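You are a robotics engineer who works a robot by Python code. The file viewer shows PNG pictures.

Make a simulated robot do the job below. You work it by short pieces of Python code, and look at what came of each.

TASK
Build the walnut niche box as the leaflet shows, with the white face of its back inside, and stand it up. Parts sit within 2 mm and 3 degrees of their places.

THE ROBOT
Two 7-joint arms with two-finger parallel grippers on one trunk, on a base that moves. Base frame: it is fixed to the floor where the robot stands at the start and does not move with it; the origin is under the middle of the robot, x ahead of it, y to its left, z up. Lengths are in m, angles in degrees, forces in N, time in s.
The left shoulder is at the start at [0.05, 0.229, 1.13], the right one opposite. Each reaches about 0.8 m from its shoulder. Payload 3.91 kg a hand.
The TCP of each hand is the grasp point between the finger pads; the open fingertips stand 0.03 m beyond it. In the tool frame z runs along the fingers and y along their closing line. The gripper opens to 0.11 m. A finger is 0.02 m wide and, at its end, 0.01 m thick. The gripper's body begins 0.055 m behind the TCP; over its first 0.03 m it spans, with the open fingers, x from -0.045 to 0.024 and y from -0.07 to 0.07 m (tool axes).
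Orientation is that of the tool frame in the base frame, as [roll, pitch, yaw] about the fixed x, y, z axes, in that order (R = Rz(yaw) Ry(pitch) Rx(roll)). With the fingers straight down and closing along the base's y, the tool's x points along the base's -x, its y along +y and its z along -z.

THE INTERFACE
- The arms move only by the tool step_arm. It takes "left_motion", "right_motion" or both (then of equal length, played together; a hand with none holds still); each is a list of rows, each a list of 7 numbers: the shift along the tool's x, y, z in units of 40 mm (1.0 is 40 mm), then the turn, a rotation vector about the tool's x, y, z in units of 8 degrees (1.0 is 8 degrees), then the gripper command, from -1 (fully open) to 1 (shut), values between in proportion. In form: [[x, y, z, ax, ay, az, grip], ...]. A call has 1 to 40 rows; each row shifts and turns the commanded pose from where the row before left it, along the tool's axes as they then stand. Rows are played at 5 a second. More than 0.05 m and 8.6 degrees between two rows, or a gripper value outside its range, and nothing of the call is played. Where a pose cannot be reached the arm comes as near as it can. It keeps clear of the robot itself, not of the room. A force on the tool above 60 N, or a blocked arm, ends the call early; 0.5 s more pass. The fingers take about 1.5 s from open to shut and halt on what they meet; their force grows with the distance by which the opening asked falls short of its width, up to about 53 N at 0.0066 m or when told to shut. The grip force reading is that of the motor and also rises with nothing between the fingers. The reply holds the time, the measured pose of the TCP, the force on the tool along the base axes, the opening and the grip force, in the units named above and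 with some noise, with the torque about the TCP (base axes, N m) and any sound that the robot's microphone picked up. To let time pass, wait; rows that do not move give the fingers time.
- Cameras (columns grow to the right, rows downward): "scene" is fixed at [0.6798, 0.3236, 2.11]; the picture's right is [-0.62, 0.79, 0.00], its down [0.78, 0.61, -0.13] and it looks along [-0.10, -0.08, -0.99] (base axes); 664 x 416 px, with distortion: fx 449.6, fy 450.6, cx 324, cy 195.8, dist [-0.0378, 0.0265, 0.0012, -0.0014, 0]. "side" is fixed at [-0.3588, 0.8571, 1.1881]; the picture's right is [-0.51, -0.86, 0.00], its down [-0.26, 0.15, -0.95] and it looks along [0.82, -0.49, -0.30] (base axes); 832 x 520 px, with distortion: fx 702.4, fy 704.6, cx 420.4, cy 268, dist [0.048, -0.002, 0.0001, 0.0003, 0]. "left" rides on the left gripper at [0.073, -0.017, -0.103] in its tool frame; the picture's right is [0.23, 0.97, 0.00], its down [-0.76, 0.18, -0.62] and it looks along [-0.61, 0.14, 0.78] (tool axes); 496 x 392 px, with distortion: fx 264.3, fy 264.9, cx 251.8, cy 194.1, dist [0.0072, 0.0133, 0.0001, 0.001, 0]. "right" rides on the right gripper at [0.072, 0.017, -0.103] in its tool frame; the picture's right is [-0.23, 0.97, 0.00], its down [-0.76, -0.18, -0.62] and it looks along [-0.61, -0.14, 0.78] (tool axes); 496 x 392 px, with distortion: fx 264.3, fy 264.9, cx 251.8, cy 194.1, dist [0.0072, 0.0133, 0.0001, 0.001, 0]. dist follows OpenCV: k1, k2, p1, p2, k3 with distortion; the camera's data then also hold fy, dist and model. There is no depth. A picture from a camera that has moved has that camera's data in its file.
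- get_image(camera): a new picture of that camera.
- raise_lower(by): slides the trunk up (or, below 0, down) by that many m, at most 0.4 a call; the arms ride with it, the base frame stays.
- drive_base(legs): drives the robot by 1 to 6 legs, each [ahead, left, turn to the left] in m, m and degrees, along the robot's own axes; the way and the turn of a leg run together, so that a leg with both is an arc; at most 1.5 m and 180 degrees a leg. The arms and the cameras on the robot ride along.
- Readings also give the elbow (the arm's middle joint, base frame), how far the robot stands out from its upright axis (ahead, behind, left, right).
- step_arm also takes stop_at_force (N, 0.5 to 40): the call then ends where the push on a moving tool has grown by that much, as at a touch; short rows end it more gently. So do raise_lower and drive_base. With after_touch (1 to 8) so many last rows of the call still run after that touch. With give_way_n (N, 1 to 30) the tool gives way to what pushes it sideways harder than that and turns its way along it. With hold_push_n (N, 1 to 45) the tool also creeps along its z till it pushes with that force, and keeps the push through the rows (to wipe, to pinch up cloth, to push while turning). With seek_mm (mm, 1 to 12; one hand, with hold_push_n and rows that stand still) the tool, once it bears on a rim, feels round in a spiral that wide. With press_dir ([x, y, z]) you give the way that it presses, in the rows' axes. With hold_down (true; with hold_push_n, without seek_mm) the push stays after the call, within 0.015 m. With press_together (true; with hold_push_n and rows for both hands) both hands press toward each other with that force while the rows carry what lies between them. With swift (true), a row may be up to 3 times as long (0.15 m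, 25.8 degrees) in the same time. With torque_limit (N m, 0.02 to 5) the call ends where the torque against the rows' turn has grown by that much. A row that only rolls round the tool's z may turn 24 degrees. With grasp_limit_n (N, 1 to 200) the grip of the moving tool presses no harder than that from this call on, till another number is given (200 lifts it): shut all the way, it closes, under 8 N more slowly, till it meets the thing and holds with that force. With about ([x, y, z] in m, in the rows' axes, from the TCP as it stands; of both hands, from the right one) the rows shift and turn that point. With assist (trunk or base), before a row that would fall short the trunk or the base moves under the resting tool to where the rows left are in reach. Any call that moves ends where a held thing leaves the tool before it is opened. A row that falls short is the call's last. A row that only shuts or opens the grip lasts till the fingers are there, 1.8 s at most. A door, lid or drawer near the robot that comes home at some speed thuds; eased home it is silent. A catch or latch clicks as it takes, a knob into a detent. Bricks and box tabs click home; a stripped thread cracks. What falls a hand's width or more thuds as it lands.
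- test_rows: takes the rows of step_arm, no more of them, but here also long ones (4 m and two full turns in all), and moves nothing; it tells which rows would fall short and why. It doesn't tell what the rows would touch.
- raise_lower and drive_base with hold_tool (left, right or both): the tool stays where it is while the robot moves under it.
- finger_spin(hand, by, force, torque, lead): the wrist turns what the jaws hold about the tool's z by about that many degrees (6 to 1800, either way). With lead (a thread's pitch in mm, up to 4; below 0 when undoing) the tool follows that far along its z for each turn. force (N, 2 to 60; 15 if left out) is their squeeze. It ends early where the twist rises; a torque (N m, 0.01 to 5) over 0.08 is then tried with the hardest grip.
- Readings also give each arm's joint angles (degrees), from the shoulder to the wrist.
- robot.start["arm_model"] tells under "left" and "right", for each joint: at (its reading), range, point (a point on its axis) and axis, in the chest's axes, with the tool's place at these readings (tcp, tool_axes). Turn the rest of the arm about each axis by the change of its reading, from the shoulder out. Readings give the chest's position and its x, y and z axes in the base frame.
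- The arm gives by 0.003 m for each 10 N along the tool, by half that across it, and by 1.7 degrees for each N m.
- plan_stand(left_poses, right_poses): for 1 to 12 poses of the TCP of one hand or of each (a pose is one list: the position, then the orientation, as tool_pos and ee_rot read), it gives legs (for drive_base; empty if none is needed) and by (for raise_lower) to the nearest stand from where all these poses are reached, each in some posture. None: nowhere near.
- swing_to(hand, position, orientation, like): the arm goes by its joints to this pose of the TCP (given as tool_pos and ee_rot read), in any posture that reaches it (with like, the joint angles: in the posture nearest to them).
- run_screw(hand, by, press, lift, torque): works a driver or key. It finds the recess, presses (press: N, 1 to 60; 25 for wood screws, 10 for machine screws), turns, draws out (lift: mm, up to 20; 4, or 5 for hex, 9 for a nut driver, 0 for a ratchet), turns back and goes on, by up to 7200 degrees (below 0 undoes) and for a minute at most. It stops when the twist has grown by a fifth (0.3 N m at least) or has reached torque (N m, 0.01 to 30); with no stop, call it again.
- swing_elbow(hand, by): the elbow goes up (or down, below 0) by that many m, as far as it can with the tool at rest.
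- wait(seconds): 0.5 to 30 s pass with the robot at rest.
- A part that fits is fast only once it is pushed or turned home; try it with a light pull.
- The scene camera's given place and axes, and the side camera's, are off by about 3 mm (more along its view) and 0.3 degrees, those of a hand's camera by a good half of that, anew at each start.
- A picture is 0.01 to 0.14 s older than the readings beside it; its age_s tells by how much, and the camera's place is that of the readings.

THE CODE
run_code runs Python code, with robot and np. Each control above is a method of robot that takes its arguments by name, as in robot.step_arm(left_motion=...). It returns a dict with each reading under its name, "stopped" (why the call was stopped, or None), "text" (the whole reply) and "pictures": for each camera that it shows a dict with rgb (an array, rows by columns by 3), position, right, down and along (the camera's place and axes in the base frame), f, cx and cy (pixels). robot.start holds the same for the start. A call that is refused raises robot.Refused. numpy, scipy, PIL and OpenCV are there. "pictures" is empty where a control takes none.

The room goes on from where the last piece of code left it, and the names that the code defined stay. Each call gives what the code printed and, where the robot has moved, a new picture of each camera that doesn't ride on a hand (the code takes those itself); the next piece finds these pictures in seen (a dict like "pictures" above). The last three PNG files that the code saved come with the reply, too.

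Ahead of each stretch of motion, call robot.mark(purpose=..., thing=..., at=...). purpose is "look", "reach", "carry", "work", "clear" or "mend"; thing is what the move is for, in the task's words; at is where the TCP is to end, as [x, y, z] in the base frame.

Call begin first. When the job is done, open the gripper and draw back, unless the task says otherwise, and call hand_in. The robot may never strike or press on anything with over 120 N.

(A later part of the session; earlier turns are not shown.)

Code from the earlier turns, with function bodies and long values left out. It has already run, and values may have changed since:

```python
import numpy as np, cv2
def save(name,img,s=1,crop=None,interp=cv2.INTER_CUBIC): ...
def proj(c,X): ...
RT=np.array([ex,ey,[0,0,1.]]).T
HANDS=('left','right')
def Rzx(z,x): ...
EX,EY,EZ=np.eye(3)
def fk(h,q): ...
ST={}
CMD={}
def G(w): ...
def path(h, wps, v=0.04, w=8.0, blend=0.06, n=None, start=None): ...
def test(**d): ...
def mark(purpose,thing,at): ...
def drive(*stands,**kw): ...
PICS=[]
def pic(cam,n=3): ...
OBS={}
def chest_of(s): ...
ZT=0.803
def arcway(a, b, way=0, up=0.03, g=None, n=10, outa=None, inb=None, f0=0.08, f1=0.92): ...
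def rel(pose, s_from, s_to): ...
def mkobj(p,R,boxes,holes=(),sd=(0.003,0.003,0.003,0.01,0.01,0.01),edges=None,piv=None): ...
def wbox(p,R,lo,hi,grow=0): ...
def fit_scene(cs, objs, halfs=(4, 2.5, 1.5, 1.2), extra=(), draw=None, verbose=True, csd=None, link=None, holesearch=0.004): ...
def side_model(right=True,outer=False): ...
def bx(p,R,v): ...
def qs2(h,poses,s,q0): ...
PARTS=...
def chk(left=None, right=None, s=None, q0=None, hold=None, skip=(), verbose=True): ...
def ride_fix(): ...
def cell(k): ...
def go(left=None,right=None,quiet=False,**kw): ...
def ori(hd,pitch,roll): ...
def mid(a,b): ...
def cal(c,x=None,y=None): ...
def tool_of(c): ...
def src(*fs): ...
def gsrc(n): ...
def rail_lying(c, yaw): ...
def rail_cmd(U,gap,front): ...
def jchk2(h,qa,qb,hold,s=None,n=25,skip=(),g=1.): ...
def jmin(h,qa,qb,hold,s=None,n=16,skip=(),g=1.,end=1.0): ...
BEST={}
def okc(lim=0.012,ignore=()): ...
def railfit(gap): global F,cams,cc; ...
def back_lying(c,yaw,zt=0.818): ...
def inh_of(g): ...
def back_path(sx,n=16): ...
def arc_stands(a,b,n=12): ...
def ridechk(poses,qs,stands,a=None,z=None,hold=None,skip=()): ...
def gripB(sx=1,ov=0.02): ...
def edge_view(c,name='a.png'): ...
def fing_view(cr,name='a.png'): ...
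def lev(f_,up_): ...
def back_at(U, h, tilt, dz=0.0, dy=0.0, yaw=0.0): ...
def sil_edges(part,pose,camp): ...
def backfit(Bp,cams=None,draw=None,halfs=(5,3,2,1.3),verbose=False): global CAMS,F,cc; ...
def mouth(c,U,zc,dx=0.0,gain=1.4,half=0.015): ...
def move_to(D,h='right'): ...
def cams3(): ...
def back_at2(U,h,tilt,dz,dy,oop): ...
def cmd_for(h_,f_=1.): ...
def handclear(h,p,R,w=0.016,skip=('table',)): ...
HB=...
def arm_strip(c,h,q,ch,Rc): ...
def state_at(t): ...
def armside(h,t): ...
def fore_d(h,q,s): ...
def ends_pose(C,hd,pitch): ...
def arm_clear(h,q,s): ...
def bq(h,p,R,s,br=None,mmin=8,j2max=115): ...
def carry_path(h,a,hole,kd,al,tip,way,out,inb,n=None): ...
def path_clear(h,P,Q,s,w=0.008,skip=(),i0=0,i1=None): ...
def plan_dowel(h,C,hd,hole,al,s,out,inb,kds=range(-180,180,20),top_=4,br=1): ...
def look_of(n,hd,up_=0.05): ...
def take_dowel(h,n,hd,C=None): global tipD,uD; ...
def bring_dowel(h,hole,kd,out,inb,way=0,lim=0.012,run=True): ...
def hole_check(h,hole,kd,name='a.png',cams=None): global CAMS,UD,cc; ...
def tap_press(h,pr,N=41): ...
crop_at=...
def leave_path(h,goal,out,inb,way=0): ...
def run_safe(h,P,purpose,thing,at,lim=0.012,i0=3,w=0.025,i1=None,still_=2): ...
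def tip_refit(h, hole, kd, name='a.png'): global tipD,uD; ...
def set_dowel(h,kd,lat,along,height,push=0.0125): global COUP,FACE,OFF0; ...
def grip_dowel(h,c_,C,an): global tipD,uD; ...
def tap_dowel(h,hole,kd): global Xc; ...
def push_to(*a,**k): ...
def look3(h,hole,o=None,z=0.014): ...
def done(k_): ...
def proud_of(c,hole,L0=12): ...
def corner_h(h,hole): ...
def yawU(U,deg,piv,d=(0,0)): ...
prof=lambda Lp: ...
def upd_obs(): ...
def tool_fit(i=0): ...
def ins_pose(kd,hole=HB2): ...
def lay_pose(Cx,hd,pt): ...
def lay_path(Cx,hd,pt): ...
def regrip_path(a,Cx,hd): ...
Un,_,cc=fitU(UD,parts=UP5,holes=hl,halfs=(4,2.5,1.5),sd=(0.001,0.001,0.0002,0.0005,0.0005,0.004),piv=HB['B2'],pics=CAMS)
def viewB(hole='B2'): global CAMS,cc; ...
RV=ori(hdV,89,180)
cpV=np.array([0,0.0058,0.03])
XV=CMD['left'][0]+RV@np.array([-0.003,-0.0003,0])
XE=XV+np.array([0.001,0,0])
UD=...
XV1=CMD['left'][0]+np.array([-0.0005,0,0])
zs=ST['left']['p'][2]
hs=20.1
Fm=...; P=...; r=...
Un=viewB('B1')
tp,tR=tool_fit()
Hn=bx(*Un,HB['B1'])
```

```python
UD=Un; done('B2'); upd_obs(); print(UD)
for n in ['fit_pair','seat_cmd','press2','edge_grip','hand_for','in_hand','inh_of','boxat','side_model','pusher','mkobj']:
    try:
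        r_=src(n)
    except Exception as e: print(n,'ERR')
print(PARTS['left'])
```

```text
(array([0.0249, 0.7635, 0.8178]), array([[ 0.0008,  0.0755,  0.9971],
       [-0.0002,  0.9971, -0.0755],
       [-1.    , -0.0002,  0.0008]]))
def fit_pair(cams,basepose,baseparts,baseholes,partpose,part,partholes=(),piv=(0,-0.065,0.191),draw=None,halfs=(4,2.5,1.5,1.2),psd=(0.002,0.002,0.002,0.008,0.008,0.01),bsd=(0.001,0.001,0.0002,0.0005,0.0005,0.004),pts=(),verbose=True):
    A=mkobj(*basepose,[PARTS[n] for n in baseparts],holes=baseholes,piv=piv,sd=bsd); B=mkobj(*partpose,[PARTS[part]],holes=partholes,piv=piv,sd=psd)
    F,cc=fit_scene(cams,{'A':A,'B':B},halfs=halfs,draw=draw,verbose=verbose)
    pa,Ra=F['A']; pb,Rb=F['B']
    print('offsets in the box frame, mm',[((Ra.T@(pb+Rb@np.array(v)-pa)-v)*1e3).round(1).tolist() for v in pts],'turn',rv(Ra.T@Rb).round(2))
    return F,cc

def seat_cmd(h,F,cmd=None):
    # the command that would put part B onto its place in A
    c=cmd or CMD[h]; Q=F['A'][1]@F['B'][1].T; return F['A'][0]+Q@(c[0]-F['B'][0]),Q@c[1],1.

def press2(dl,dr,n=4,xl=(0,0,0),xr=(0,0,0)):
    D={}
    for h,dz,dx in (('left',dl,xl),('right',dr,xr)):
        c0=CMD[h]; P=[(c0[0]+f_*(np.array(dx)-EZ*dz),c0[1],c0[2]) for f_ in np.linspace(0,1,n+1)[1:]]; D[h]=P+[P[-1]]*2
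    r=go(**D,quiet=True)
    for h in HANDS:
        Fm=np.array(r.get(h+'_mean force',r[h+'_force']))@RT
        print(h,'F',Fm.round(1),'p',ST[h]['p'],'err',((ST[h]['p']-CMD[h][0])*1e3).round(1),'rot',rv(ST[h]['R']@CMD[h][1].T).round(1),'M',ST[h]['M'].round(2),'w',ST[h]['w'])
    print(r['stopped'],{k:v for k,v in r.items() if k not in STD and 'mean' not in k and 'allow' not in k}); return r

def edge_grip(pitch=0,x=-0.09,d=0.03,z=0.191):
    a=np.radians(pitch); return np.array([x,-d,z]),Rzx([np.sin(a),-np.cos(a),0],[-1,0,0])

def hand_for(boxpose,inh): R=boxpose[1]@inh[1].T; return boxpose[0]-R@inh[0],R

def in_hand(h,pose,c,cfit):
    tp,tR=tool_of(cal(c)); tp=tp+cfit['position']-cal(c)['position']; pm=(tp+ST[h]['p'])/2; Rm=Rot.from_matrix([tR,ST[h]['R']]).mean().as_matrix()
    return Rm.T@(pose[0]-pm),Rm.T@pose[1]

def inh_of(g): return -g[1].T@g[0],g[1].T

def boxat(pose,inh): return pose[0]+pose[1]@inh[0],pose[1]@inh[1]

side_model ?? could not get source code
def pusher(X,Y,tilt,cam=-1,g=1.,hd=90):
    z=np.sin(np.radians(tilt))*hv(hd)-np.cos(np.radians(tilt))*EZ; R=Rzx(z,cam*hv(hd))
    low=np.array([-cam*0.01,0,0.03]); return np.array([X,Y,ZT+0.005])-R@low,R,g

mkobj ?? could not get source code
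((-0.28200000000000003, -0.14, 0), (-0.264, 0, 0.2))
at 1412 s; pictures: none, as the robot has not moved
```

```python
for n in ['edge_grip','hand_for','in_hand','inh_of','boxat','side_model','mkobj','fit_scene','sols','lsols','jchk','jmin','arc_stands','leg_to','part_pts','wbox','go']:
    try:
        s_=gsrc(n)
        if s_ and 'none' not in s_[-6:]: print(s_[:1500])
    except Exception as e: print(n,'ERR')
```

```text
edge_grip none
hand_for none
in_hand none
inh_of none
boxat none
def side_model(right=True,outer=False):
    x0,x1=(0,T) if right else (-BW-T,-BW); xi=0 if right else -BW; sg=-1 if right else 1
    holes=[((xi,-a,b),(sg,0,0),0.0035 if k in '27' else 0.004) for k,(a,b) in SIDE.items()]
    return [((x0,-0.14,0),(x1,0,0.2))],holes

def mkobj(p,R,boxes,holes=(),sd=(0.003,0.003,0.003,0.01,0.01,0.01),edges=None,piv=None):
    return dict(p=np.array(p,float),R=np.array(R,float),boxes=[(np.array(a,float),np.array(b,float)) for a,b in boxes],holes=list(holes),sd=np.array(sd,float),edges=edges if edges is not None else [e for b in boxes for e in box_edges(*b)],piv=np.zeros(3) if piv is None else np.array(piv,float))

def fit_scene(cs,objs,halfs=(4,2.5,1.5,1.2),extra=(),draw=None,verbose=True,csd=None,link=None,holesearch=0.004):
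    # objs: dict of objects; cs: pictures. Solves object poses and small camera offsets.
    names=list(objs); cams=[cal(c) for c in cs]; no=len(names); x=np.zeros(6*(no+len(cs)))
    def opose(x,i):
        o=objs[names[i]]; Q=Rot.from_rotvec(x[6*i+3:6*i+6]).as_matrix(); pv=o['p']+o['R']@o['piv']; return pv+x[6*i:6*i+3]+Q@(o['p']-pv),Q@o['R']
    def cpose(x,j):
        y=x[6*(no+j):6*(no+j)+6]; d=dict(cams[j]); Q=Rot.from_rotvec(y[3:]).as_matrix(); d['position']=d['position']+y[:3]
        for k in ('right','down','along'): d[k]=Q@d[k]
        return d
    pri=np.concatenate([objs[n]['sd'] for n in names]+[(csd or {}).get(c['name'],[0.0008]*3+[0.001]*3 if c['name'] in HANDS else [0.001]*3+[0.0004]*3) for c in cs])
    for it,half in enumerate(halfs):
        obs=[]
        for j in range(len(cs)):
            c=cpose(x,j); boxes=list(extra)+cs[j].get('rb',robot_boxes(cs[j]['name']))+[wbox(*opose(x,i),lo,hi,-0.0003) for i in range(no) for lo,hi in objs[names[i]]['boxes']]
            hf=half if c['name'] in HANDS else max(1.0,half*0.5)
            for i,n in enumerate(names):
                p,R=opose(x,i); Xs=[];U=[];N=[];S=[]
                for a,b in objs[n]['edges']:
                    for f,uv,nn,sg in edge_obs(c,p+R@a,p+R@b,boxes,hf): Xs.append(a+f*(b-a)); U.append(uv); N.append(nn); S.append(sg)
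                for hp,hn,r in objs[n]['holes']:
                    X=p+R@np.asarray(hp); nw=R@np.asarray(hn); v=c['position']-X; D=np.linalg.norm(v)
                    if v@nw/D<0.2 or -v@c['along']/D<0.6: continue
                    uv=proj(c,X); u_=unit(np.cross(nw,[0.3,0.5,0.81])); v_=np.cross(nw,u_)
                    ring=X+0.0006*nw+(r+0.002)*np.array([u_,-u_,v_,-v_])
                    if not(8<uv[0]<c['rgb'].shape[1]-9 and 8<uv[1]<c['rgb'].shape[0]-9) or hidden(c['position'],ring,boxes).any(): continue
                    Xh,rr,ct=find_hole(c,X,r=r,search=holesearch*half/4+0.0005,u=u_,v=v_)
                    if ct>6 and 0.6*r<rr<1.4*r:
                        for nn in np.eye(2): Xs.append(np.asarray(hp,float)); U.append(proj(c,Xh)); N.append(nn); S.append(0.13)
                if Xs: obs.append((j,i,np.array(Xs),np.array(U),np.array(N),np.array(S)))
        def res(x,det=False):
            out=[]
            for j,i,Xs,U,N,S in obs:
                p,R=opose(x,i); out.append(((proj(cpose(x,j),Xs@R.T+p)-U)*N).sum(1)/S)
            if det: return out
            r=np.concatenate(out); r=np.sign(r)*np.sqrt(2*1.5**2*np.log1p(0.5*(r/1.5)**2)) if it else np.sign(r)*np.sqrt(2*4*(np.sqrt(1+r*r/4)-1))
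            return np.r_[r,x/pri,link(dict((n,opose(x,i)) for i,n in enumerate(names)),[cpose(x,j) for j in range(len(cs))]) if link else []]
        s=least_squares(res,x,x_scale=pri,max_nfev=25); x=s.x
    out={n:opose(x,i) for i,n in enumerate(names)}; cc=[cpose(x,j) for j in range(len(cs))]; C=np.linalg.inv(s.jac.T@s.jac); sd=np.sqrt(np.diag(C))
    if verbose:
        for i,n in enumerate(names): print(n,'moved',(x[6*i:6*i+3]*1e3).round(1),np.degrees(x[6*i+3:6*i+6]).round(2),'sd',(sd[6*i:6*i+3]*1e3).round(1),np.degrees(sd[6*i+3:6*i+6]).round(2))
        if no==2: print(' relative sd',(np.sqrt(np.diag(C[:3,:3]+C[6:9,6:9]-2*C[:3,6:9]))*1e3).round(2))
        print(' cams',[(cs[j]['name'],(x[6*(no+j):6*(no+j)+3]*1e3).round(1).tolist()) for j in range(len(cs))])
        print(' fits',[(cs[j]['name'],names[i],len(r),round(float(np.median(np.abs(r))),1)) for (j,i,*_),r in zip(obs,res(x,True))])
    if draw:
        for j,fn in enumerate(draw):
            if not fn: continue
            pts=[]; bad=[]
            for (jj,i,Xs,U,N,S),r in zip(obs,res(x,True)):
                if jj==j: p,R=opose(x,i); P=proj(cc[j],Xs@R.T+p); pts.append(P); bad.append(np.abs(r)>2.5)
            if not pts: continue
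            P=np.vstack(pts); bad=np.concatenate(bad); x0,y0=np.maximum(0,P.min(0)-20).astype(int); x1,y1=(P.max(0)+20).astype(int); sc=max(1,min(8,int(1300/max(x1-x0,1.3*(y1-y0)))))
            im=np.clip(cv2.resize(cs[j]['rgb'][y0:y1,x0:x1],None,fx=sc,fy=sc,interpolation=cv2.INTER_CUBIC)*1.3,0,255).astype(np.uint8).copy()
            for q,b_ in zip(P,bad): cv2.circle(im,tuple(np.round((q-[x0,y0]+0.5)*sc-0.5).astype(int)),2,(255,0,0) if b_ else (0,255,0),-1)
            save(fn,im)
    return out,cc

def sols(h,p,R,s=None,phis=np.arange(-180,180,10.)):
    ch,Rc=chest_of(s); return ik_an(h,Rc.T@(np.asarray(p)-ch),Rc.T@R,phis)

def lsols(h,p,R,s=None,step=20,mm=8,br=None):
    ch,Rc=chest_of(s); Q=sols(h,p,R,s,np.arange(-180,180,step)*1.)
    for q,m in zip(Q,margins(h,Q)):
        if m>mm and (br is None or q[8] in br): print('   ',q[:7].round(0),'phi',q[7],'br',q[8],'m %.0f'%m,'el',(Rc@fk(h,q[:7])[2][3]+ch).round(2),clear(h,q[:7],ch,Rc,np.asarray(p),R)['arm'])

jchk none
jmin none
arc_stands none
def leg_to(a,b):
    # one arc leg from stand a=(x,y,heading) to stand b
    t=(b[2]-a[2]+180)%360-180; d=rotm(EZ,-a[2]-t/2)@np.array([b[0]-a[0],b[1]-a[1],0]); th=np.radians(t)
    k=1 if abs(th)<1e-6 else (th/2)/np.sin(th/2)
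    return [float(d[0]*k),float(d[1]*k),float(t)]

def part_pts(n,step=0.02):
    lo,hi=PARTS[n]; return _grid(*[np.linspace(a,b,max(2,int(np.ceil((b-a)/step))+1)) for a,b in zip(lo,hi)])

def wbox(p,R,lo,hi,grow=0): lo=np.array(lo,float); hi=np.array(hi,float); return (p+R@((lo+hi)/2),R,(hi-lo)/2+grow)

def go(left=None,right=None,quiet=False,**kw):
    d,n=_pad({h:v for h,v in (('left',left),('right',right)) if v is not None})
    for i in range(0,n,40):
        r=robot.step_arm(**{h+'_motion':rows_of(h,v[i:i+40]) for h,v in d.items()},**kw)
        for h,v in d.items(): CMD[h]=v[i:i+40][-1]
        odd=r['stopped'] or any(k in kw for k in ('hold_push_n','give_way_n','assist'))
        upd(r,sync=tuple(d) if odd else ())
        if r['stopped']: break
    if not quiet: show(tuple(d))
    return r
at 1412 s; pictures: none, as the robot has not moved
```

```python
RL=np.array([[0,1,0],[0,0,1],[1,0,0.]]); pL=np.array([0.208,0.967,ZT+0.018+0.264])
boxesL,holesL=side_model(right=False)
cs_=[pic('side',4),pic('scene',4)]
F_,cc=fit_scene(cs_,{'L':mkobj(pL,RL,boxesL,holes=holesL,piv=(-0.264,-0.07,0.1),sd=(0.004,0.004,0.0002,0.0003,0.0003,0.03))},halfs=(8,5,3,1.5),draw=['a.png','b.png'])
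LS=F_['L']; print(LS,[bx(*LS,(-0.264,y,z)).round(4) for y in (0,-0.14) for z in (0,0.2)])
def side_grip(z=0.097,d=0.015,cam=1,yaw=0):
    # hand pose in the box frame: fingers along +y (from the front edge), camera toward cam*z
    a=np.radians(yaw); return np.array([-0.273,-0.14+d,z]),Rzx([0,np.cos(a),np.sin(a)],[0,0,cam])
LO=(LS[0]+LS[1]@np.array([0,-1,0])*(bx(*LS,(-0.264,-0.14,0.1))[0]+0.05),LS[1])
def wpose(B,g): return B[0]+B[1]@g[0],B[1]@g[1]
for cam in (1,-1):
    g=side_grip(cam=cam); print('cam',cam,wpose(LO,g)[0],wpose(UD,g)[0])
    for s in [(-0.55,1.2,0,1.125),(-0.6,1.25,0,1.125),(-0.55,1.15,20,1.125),(-0.5,1.3,-10,1.125),(-0.5,1.35,-20,1.125),(-0.45,1.35,-10,1.125),(-0.55,1.3,0,1.05)]:
        print('  pick',s,[bq('right',*wpose(LO,g),s,br=b_) for b_ in (1,-1)])
    for s in [(-0.27,0.47,15,1.125),(-0.25,0.55,20,1.125),(-0.25,0.6,10,1.125),(-0.25,0.4,30,1.125)]:
        print('  place',s,[bq('right',*wpose(UD,g),s,br=b_) for b_ in (1,-1)])
```

```text
L moved [-0.5 -1.   0. ] [-0.   -0.   -0.34] sd [1.  1.  0.2] [0.02 0.02 0.04]
 cams [('side', [0.0, 0.1, -0.4]), ('scene', [0.0, 0.0, 0.0])]
 fits [('side', 'L', 79, 0.3)]
(array([0.2069, 0.9656, 1.0823]), array([[-0.   ,  1.   ,  0.006],
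       [ 0.   , -0.006,  1.   ],
       [ 1.   ,  0.   , -0.   ]])) [array([0.2069, 0.9656, 0.8183]), array([0.2081, 1.1656, 0.8183]), array([0.0669, 0.9664, 0.8183]), array([0.0681, 1.1664, 0.8183])]
cam 1 [-0.035   1.0641  0.8093] [0.1119 0.6316 1.0909]
  pick (-0.55, 1.2, 0, 1.125) [(37, [39, 35, -87, 98, 127, 72, 20], (0.128, 'w:table')), (25, [65, 30, -122, 98, -37, -88, -143], (0.128, 'w:table'))]
  pick (-0.6, 1.25, 0, 1.125) [(33, [48, 39, -94, 91, 131, 66, 30], (0.128, 'w:table')), (27, [57, 38, -106, 91, -44, -71, -145], (0.128, 'w:table'))]
  pick (-0.55, 1.15, 20, 1.125) [(26, [29, 47, -82, 108, 127, 89, 20], (0.128, 'w:table')), (17, [41, 47, -96, 108, -47, -95, -154], (0.128, 'w:table'))]
  pick (-0.5, 1.3, -10, 1.125) [(41, [44, 44, -96, 103, 122, 65, 29], (0.128, 'w:table')), (25, [54, 42, -109, 103, -53, -71, -146], (0.128, 'w:table'))]
  pick (-0.5, 1.35, -20, 1.125) [(45, [48, 39, -95, 95, 119, 52, 34], (0.128, 'w:table')), (26, [48, 39, -95, 95, -61, -52, -146], (0.128, 'w:table'))]
  pick (-0.45, 1.35, -10, 1.125) [(34, [33, 55, -87, 109, 113, 61, 32], (0.128, 'w:table')), (24, [33, 55, -87, 109, -67, -61, -148], (0.128, 'w:table'))]
  pick (-0.55, 1.3, 0, 1.05) [(29, [48, 57, -89, 114, 134, 66, 22], (0.128, 'w:table')), (24, [76, 52, -123, 114, -40, -78, -144], (0.128, 'w:table'))]
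  place (-0.27, 0.47, 15, 1.125) [(19, [102, 39, -110, 125, 133, 21, -131], (0.083, 'w:U3')), (19, [79, 41, -86, 125, 2, -13, -11], (0.083, 'w:U3'))]
  place (-0.25, 0.55, 20, 1.125) [None, None]
  place (-0.25, 0.6, 10, 1.125) [(8, [82, 63, -89, 136, 23, 3, -31], (0.083, 'w:U3')), (8, [101, 61, -110, 136, -104, -11, 100], (0.083, 'w:U3'))]
  place (-0.25, 0.4, 30, 1.125) [(12, [114, 38, -123, 131, 148, 39, -138], (0.083, 'w:U3')), (12, [79, 45, -86, 131, -4, -30, -5], (0.083, 'w:U3'))]
cam -1 [-0.035   1.0641  0.8093] [0.1119 0.6316 1.0909]
  pick (-0.55, 1.2, 0, 1.125) [(22, [57, 33, -111, 98, 137, 83, -149], (0.128, 'w:table')), (43, [39, 35, -87, 98, -53, -72, 20], (0.128, 'w:table'))]
  pick (-0.6, 1.25, 0, 1.125) [(27, [57, 38, -106, 91, 136, 71, -145], (0.128, 'w:table')), (49, [48, 39, -94, 91, -49, -66, 30], (0.128, 'w:table'))]
  pick (-0.55, 1.15, 20, 1.125) [(17, [41, 47, -96, 108, 133, 95, -154], (0.128, 'w:table')), (26, [29, 47, -82, 108, -53, -89, 20], (0.128, 'w:table'))]
  pick (-0.5, 1.3, -10, 1.125) [(25, [54, 42, -109, 103, 127, 71, -146], (0.128, 'w:table')), (41, [44, 44, -96, 103, -58, -65, 29], (0.128, 'w:table'))]
  pick (-0.5, 1.35, -20, 1.125) [(26, [48, 39, -95, 95, 119, 52, -146], (0.128, 'w:table')), (49, [48, 39, -95, 95, -61, -52, 34], (0.128, 'w:table'))]
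  pick (-0.45, 1.35, -10, 1.125) [(24, [33, 55, -87, 109, 113, 61, -148], (0.128, 'w:table')), (34, [33, 55, -87, 109, -67, -61, 32], (0.128, 'w:table'))]
  pick (-0.55, 1.3, 0, 1.05) [(23, [76, 52, -123, 114, 140, 78, -144], (0.128, 'w:table')), (29, [48, 57, -89, 114, -46, -66, 22], (0.128, 'w:table'))]
  place (-0.27, 0.47, 15, 1.125) [(19, [102, 39, -110, 125, 133, 21, 49], (0.083, 'w:U3')), (19, [68, 39, -74, 125, 32, -16, 134], (0.083, 'w:U3'))]
  place (-0.25, 0.55, 20, 1.125) [None, None]
  place (-0.25, 0.6, 10, 1.125) [(8, [82, 63, -89, 136, 23, 3, 149], (0.083, 'w:U3')), (8, [101, 61, -110, 136, -104, -11, -80], (0.083, 'w:U3'))]
  place (-0.25, 0.4, 30, 1.125) [(12, [114, 38, -123, 131, 148, 39, 42], (0.083, 'w:U3')), (12, [67, 43, -73, 131, 8, -30, 157], (0.083, 'w:U3'))]
at 1412 s; pictures: a.png
```

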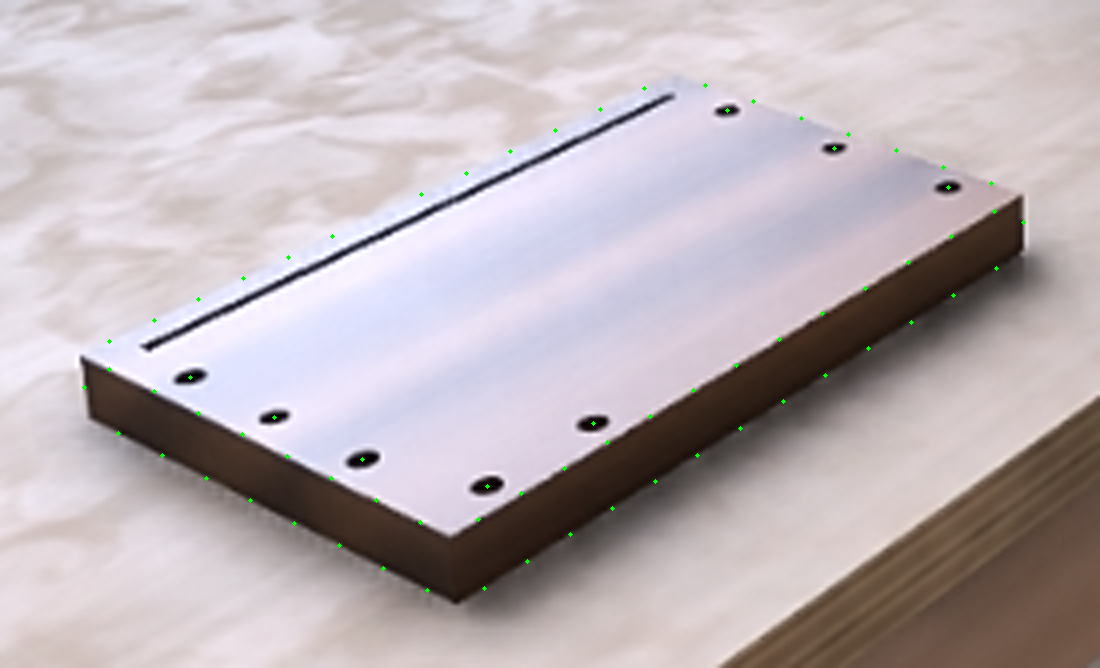

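```python
def drag_pose(Xe,pt,roll,hd=0,Y=1.066):
    R=ori(hd,pt,roll); sx=-1 if roll==0 else 1; a=np.radians(pt)
    # underside of the fingers touches the board's upper far edge; the lowest corner 4 mm over the table
    low=np.array([sx*0.01,0,0.03]); return np.array([Xe+0.014/np.tan(a),Y,ZT+0.004])-R@low,R
def wrist_trunk(h,q,s):
    ch,Rc=chest_of(s); W=fk(h,np.array(q,float))[2]@Rc.T+ch; X=np.vstack([W[3]+f*(W[5]-W[3]) for f in np.linspace(0,1,8)]); return round(np.linalg.norm((X-ch)[:,:2],axis=1).min(),3)
res=[]
for X in (-0.58,-0.53,-0.48):
  for Y in (1.0,1.1,1.2,1.3):
    for hd in (-50,-35,-20,-5):
        s=(X,Y,hd,1.125); b=bq('right',*wpose(LO,side_grip(cam=-1)),s,br=-1)
        if not b: continue
        l=[bq('left',*drag_pose(Xe,65,0),s) for Xe in (0.215,0.09)]
        if None in l: continue
        res.append((min(b[0],l[0][0],l[1][0]),s[:3],b[1],wrist_trunk('right',b[1],s),l[0][1],l[1][1]))
for o in sorted(res,key=lambda o:-o[0])[:22]: print(o)
```

```text
(31, (-0.48, 1.2, -35), [38, 8, -92, 86, -60, -50, 14], np.float64(0.274), [78, 32, -90, 61, 60, -70, -108], [75, 38, -90, 93, 52, -82, -86])
(28, (-0.48, 1.1, -20), [31, 6, -88, 87, -62, -64, 7], np.float64(0.243), [78, 23, -90, 56, 61, -67, -119], [74, 34, -90, 93, 51, -79, -96])
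(27, (-0.48, 1.3, -50), [41, 4, -88, 74, -73, -28, 29], np.float64(0.313), [78, 40, -91, 60, 61, -71, -102], [75, 44, -90, 90, 54, -84, -79])
(24, (-0.53, 1.1, -20), [40, 1, -92, 77, -55, -64, 13], np.float64(0.283), [79, 11, -90, 28, 69, -60, -136], [76, 31, -90, 80, 54, -74, -104])
(24, (-0.53, 1.2, -35), [41, 1, -90, 74, -61, -45, 19], np.float64(0.298), [79, 24, -90, 40, 66, -64, -122], [76, 37, -90, 82, 55, -77, -94])
(22, (-0.48, 1.0, -5), [32, 0, -90, 81, -59, -81, 7], np.float64(0.238), [78, 10, -89, 43, 65, -61, -136], [75, 28, -90, 88, 53, -73, -109])
(21, (-0.48, 1.3, -35), [45, 20, -93, 88, -62, -44, 26], np.float64(0.34), [79, 5, -89, 24, 64, -66, -120], [76, 19, -89, 71, 53, -82, -89])
(20, (-0.48, 1.2, -20), [35, 21, -88, 96, -60, -60, 13], np.float64(0.286), [78, -2, -89, 24, 64, -63, -127], [75, 15, -89, 75, 52, -80, -96])
(18, (-0.48, 1.2, -50), [33, -5, -88, 74, -69, -34, 15], np.float64(0.246), [76, 58, -91, 81, 59, -70, -99], [72, 62, -90, 108, 52, -82, -78])
(17, (-0.53, 1.3, -50), [44, -6, -87, 59, -81, -26, 40], np.float64(0.312), [79, 33, -91, 41, 66, -66, -115], [76, 43, -90, 80, 56, -79, -88])
(17, (-0.48, 1.1, -35), [32, -6, -93, 77, -63, -54, 9], np.float64(0.221), [77, 50, -91, 78, 59, -68, -108], [73, 56, -90, 108, 51, -79, -88])
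(11, (-0.48, 1.0, -20), [26, -12, -87, 71, -67, -65, 6], np.float64(0.199), [77, 39, -90, 70, 62, -64, -122], [73, 51, -90, 104, 52, -74, -100])
(10, (-0.53, 1.1, -35), [34, -13, -89, 64, -65, -48, 14], np.float64(0.239), [78, 44, -91, 62, 65, -64, -119], [74, 55, -90, 97, 54, -75, -95])
(8, (-0.53, 1.2, -50), [36, -14, -87, 59, -75, -30, 24], np.float64(0.252), [77, 54, -92, 66, 64, -66, -110], [74, 62, -90, 98, 55, -77, -86])
at 1412 s; pictures: none, as the robot has not moved
```

```python
cS=cal(pic('side',1)); pc_=cS['position']; print(pc_)
c=cal(pic('scene',2)); print(proj(c,np.array([pc_,np.r_[pc_[:2],0],[-0.48,1.22,0],[-0.8,1.22,0],[-0.8,1.5,0]])))
print(type(PICS),len(PICS))
items=list(PICS.items()) if isinstance(PICS,dict) else list(enumerate(PICS))
hits=[]
for k,p_ in items:
    try:
        cc_=cal(p_)
    except Exception as e: continue
    if cc_['name'] in HANDS:
        for X in (pc_,np.r_[pc_[:2],0.6]):
            v=X-cc_['position']
            if v@cc_['along']/np.linalg.norm(v)>0.7:
                uv=proj(cc_,X)
                if 0<uv[0]<496 and 0<uv[1]<210: hits.append((k,uv.round(0),X[2]))
print(hits[:20])
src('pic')
```

```text
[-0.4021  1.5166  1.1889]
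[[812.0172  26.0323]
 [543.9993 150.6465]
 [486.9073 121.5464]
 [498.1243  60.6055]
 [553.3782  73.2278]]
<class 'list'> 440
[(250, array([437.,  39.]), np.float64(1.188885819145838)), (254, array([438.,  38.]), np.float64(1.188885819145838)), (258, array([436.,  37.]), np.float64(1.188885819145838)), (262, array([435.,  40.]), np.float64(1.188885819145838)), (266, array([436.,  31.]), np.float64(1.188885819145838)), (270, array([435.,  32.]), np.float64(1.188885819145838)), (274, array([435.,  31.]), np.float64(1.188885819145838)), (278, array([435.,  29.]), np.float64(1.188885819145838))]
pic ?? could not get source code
at 1412 s; pictures: none, as the robot has not moved
```

```python
cc_=cal(PICS[266]); im=np.clip(cc_['rgb'],0,255).astype(np.uint8).copy(); im=cv2.resize(im,None,fx=2,fy=2,interpolation=cv2.INTER_CUBIC)
for z in (1.188,0.9,0.6):
    uv=proj(cc_,np.r_[pc_[:2],z]); cv2.circle(im,tuple((uv*2).astype(int)),12,(255,0,0),1)
save('a.png',im); print(cc_['name'],cc_['position'])
```

```text
right [0.1749 0.4845 0.8817]
at 1412 s; pictures: a.png
```

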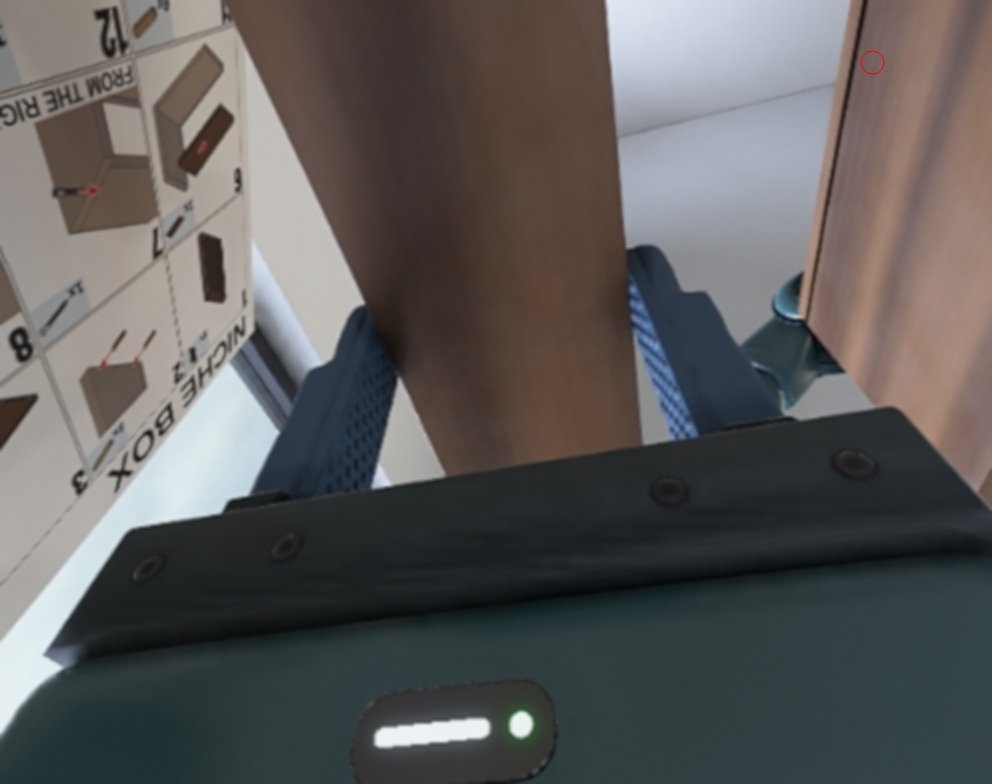

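```python
sP=(-0.48,1.14,-24); sP4=sP+(1.125,)
for k_ in ('B1','B2'): OBS['p'+k_]=wbox(*UD,np.array(HB[k_])+[-0.014,-0.004,-0.004],np.array(HB[k_])+[0,0.004,0.004])
OBS['sideL']=wbox(*LS,*PARTS['left'])
Xf=bx(*LS,(-0.264,-0.14,0.1))[0]; LO=(LS[0]-np.array([Xf+0.048,0,0]),LS[1]); gS=side_grip(d=0.010,cam=-1)
l0=(CMD['left'][0]+EZ*0.035,CMD['left'][1],G(0.03))
ridechk({'left':l0,'right':CMD['right']},{h:ST[h]['q'] for h in HANDS},[sP])
l1=rel(l0,None,sP4); r1=rel(CMD['right'],None,sP4); print(l1[0],r1[0])
WD=0.08; pD=drag_pose(0.2075+0.008,72,180); lD=(pD[0]+EZ*0.0,pD[1],G(WD)); gR=wpose(LO,gS); rW=(gR[0]-np.array([0.03,0,0]),gR[1],G(0.045))
PL=path('left',arcway(l1,lD,outa=(0.1,0,0),inb=(0.02,0,0.12),n=12),start=l1,blend=0.01)
for way in (0,1):
    PR=path('right',arcway(r1,rW,way=way,outa=(-0.03,0,-0.1),inb=(-0.05,-0.02,0.03),n=12),start=r1,w=8.2,blend=0.01)
    r=qs2('right',PR,sP4,ST['right']['q']); print(way,len(PR),r and (r['m'],r['m6'],r['tr'],r['q'].round(0)))
    if r: chk(left=PL,right=PR,s=sP4); print(BEST['l-r'])
r=qs2('left',PL+[drag_pose(x,72,180)+(0,) for x in (0.18,0.15,0.12,0.092)],sP4,ST['left']['q']); print(len(PL),r and (r['m'],r['m6'],r['tr'],r['q'].round(0)))
```

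```text
ride {'larm': (0.119, 'w:pB1'), 'lhand': (0.12, 'h:pB1'), 'lfinger': (0.042, 'f:pB1'), 'rarm': (0.147, 'w:pB1'), 'rhand': (0.092, 'h:pB1'), 'rfinger': (0.028, 'f:pB1')}
[-0.0976  1.1232  1.1604] [-0.062   0.948   1.1514]
0 14 (13, 54, 174, array([ 26.,  12., -85.,  95., -66., -59.,   5.]))
  left n 14 err 0.0000 margin 16 jump 9 j2max 40 q [  85.   18. -104.   46.  -98.   64. -123.] el [-0.04  1.28  1.09]
  right n 14 err 0.0000 margin 13 jump 18 j2max 39 q [ 26.  12. -85.  95. -66. -59.   5.] el [-0.42  0.82  0.85]
   {'l-arm': (0.096, ('wrist', 'sideL', 13)), 'l-hand': (0.062, ('hand', 'sideL', 13)), 'l-finger': (0.004, ('finger', 'table', 13)), 'r-arm': (0.153, ('wrist', 'table', 13)), 'r-hand': (0.123, ('hand', 'table', 13)), 'r-finger': (0.038, ('finger', 'table', 13)), 'l-r': (0.093, ('finger', 'finger', 0))}
(0.093, ('finger', 'finger', 0))
1 40 None
14 (16, 64, 112, array([  87.,   30., -106.,   86., -110.,   70.,  -94.]))
at 1412 s; pictures: none, as the robot has not moved
```

```python
c0=CMD['left']; mark('clear','dowel',l0[0])
P=[(c0[0]+EZ*0.008,c0[1],G(0.006)),(c0[0]+EZ*0.026,c0[1],G(0.02)),l0]
r=go(left=P,quiet=True); print(r['stopped'])
mark('reach','left side',l1[0]); r=drive(sP); print(r['stopped']); ride_fix()
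```

```text
None
t 1416.0 stopped None chest [-0.4771  1.139   1.1237] head -24.5 {'stops so far': '4, the hardest at 93 N'}
  left p [-0.0947  1.118   1.1599] z [ 0.019 -0.016 -1.   ] x [-0.661  0.75  -0.024] err mm [ 0.3 -1.1  1.3] deg [-0.2 -0.  -0.1]
     F [0.3 0.5 0.1] M [-0.07  0.02 -0.04] w 0.0299 gf 0.1 q [ 125.   40.  -88.  109.  -57.  103. -131.] el [-0.073  1.409  1.266]
  right p [-0.0604  0.9438  1.1503] z [ 0.363  0.608 -0.706] x [-0.356 -0.61  -0.708] err mm [0.5 0.2 0.8] deg [-0.1  0.  -0.1]
     F [ 0.5 -0.2 -1.3] M [0.01 0.   0.02] w 0.1101 gf 0.1 q [ 86.  29. -55.  97. 102. -79. -14.] el [-0.329  0.67   1.116]
None
at 1416 s; pictures: scene, side
```

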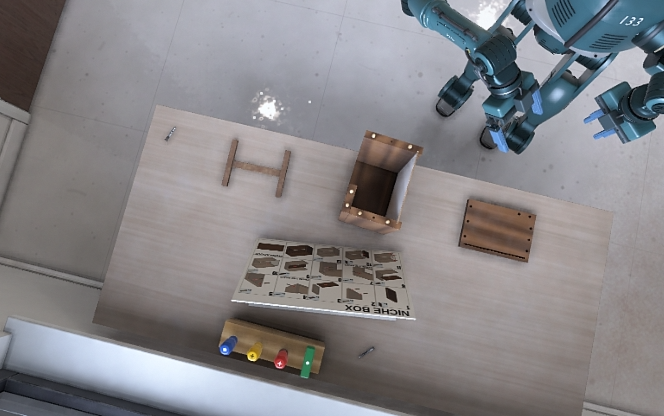

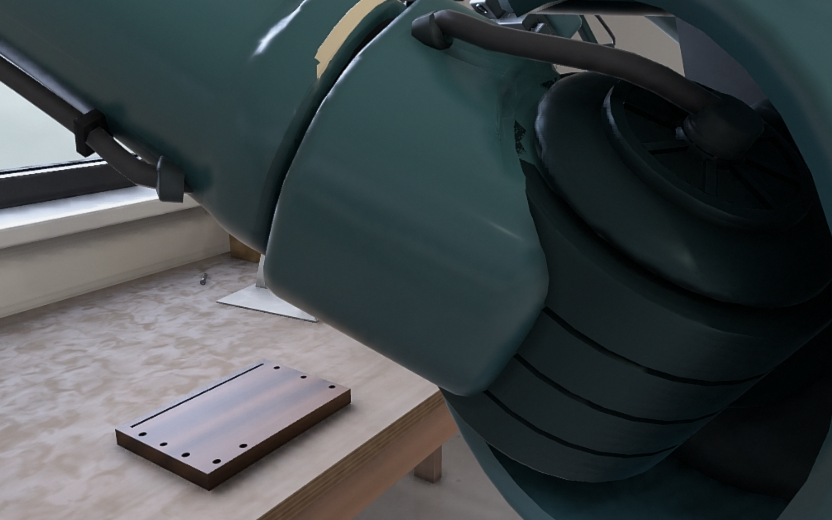

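```python
pD=drag_pose(0.2075+0.010,72,180); lD=(pD[0]+EZ*0.004,pD[1],G(WD))
PL=path('left',arcway(CMD['left'],lD,outa=(0.1,0,0),inb=(0.02,0,0.12),n=12),blend=0.01)
PR=path('right',arcway(CMD['right'],rW,way=0,outa=(-0.01,0,-0.1),inb=(-0.04,-0.02,0.03),n=12),w=8.2,blend=0.01)
chk(left=PL,right=PR)
if okc(0.006) and test(left=PL,right=PR):
    mark('reach','left side',lD[0]); r=go(left=PL+[PL[-1]]*2,right=PR+[PR[-1]]*2)
    cs_=[pic(n,3) for n in ('left','right','scene')]
    save('a.png',np.hstack([np.clip(c['rgb'],0,255).astype(np.uint8) for c in cs_[:2]]))
    F_,cc=fit_scene(cs_,{'L':mkobj(*LS,boxesL,holes=holesL,piv=(-0.264,-0.07,0.1),sd=(0.003,0.003,0.0003,0.0003,0.0003,0.01))},halfs=(5,3,1.5),draw=[None,'b.png'])
```

```text
left n 14 err 0.0000 margin 16 jump 10 j2max 40 q [  85.   20. -105.   48.  -98.   65. -122.] el [-0.03  1.28  1.09]
  right n 14 err 0.0000 margin 15 jump 18 j2max 38 q [ 25.  12. -85.  95. -66. -59.   4.] el [-0.42  0.82  0.85]
   {'l-arm': (0.1, ('wrist', 'sideL', 13)), 'l-hand': (0.066, ('hand', 'sideL', 13)), 'l-finger': (0.008, ('finger', 'table', 13)), 'r-arm': (0.153, ('wrist', 'table', 13)), 'r-hand': (0.123, ('hand', 'table', 13)), 'r-finger': (0.038, ('finger', 'table', 13)), 'l-r': (0.092, ('finger', 'finger', 0))}
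test(14 rows): every row is in reach
t 1419.5 stopped None chest [-0.4784  1.1384  1.1249] head -24.4 {'left_mean force': [0.43, 0.11, 0.18], 'right_mean force': [-0.3, 0.24, -0.32], "left joints allow a turn about the tool's z of": [50.0, -290.0], "right joints allow a turn about the tool's z of": [170.0, -220.0], 'stops so far': '4, the hardest at 93 N'}
  left p [0.2206 1.0644 0.8373] z [ 0.312 -0.002 -0.95 ] x [-0.95   0.001 -0.312] err mm [-1.7 -1.6 -2.6] deg [-0.1 -0.2 -0.1]
     F [ 0.4  0.1 -0.3] M [-0.    0.01 -0.01] w 0.0796 gf 0.0 q [  86.   19. -107.   48.  -96.   64. -122.] el [-0.03   1.278  1.098]
  right p [-0.0685  1.0659  0.8085] z [ 1.    -0.006  0.005] x [-0.006 -1.     0.002] err mm [-0.5  2.5 -0.8] deg [-0.1 -0.3 -0. ]
     F [ 0.5  0.3 -0.1] M [-0.01 -0.04  0.02] w 0.0452 gf 0.1 q [ 27.  11. -87.  94. -65. -61.   6.] el [-0.416  0.814  0.853]
L moved [ 0.8 -1.7  0. ] [ 0.    0.01 -0.07] sd [0.6 0.6 0.3] [0.02 0.02 0.08]
 cams [('left', [-0.2, -0.0, 1.6]), ('right', [0.2, 0.5, -1.8]), ('scene', [-0.1, -0.5, -0.1])]
 fits [('left', 'L', 40, 0.1), ('right', 'L', 40, 0.4), ('scene', 'L', 16, 0.2)]
at 1419 s; pictures: scene, side, a.png, b.png
```

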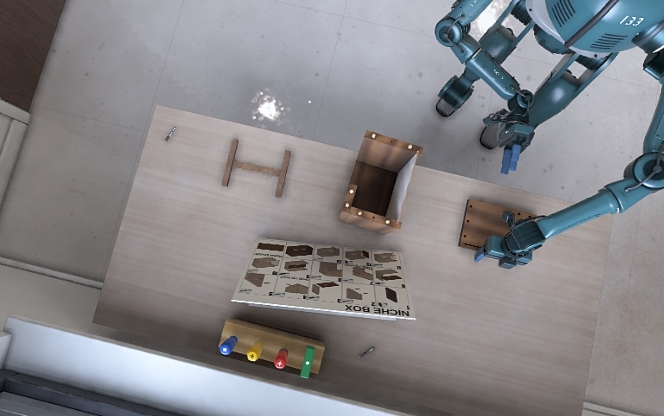

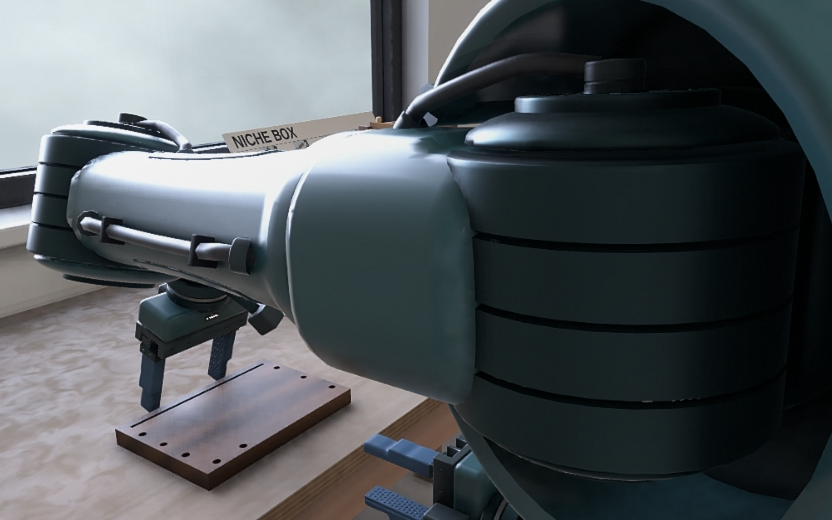

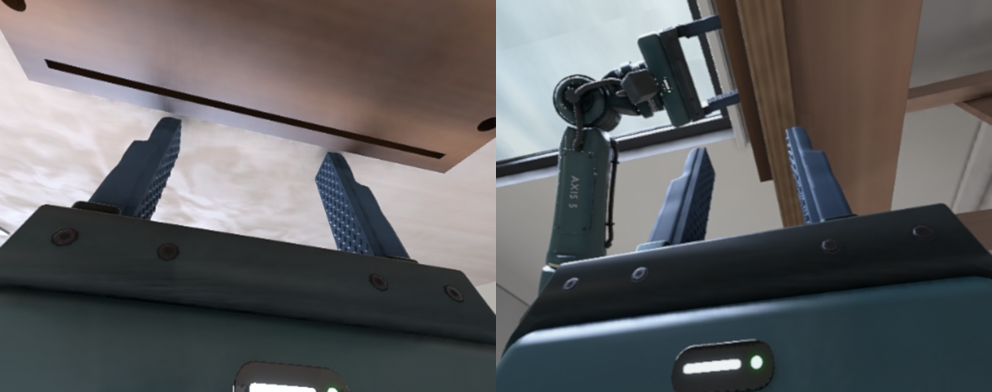

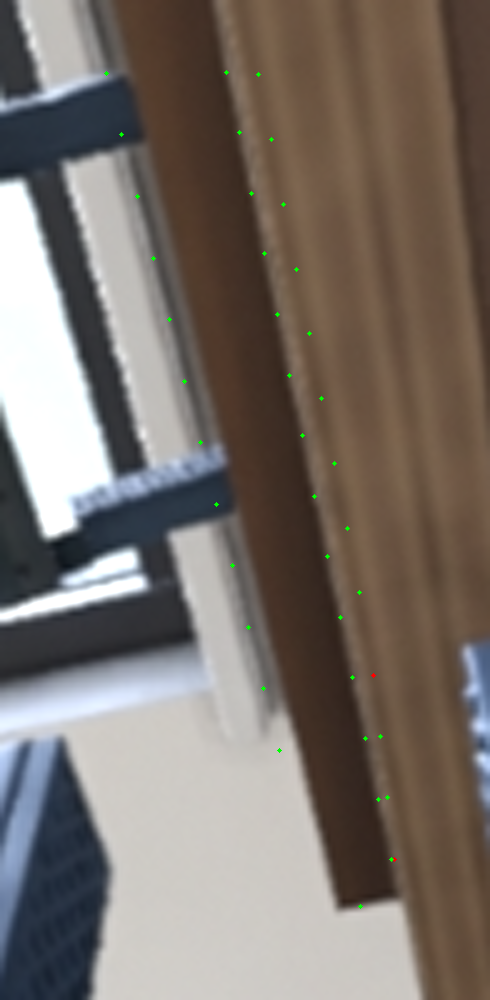

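```python
c0=CMD['left']; D=0.1235
PL=[(c0[0]-np.array([d_,0,0]),c0[1],c0[2]) for d_ in (0.006,0.015,0.032,0.053,0.075,0.096,0.112,D)]
c1=CMD['right']; PR=[(c1[0]+np.array([0.022,-0.003,0.0015])*f_,c1[1],c1[2]) for f_ in (0,0,0,0.1,0.3,0.6,0.85,1)]
chk(left=PL,right=PR,skip=('sideL',))
if okc(0.006) and test(left=PL,right=PR):
    mark('work','left side',PL[-1][0]); r=go(left=PL+[PL[-1]]*2,right=PR+[PR[-1]]*2)
    cs_=[pic(n,3) for n in ('left','right','side','scene')]
    save('a.png',np.hstack([np.clip(c['rgb'],0,255).astype(np.uint8) for c in cs_[:2]]))
    F_,cc=fit_scene(cs_,{'L':mkobj(*LO,boxesL,holes=holesL,piv=(-0.264,-0.07,0.1),sd=(0.004,0.004,0.0003,0.0003,0.0003,0.02))},halfs=(7,5,3,1.5),draw=[None,'b.png','c.png'])
    LO=F_['L']; print([bx(*LO,(-0.264,y,z)).round(4) for y in (0,-0.14) for z in (0,0.2)])
```

```text
left n 8 err 0.0000 margin 41 jump 7 j2max 32 q [  87.   32. -105.   87. -111.   72.  -94.] el [-0.03  1.35  1.11]
  right n 8 err 0.0000 margin 32 jump 1 j2max 11 q [ 25.   9. -81.  91. -66. -55.   4.] el [-0.42  0.82  0.85]
   {'l-arm': (0.118, ('wrist', 'table', 0)), 'l-hand': (0.085, ('hand', 'table', 7)), 'l-finger': (0.008, ('finger', 'table', 0)), 'r-arm': (0.131, ('wrist', 'table', 7)), 'r-hand': (0.101, ('hand', 'table', 7)), 'r-finger': (0.016, ('finger', 'table', 7)), 'l-r': (0.053, ('hand', 'finger', 7))}
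test(8 rows): every row is in reach
t 1422.3 stopped None chest [-0.4785  1.1383  1.1254] head -24.4 {'left_mean force': [0.83, 0.69, 0.6], 'right_mean force': [0.11, 0.05, -0.12], "left joints allow a turn about the tool's z of": [80.0, -300.0], "right joints allow a turn about the tool's z of": [170.0, -220.0], 'stops so far': '4, the hardest at 93 N'}
  left p [0.0979 1.0647 0.8404] z [ 0.312 -0.002 -0.95 ] x [-0.95   0.001 -0.312] err mm [-0.9 -1.3  0.5] deg [-0.1 -0.2 -0.1]
     F [-0.2 -0.5  0.1] M [-0.01 -0.03  0.01] w 0.0796 gf 0.1 q [  92.   30. -112.   87. -106.   67.  -92.] el [-0.024  1.337  1.129]
  right p [-0.0469  1.0627  0.81  ] z [ 1.    -0.006  0.005] x [-0.006 -1.    -0.   ] err mm [-0.9  2.3 -0.8] deg [ 0.  -0.3 -0. ]
     F [ 0.4  0.  -0.1] M [0.05 0.02 0.01] w 0.0452 gf 0.0 q [ 29.  10. -86.  91. -64. -58.   7.] el [-0.402  0.819  0.856]
L moved [ 3.1 -1.  -0.1] [0.01 0.   0.42] sd [0.5 0.6 0.3] [0.02 0.02 0.05]
 cams [('left', [0.1, 1.1, -0.4]), ('right', [0.1, -0.0, 1.1]), ('side', [-0.1, -0.9, -0.1]), ('scene', [-0.3, -0.6, -0.1])]
 fits [('left', 'L', 39, 0.2), ('right', 'L', 34, 0.2), ('side', 'L', 26, 0.3), ('scene', 'L', 16, 0.2)]
[array([0.0953, 0.9651, 0.8182]), array([0.095 , 1.1651, 0.8182]), array([-0.0447,  0.9649,  0.8182]), array([-0.045 ,  1.1649,  0.8182])]
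at 1422 s; pictures: scene, side, a.png, b.png, c.png
```

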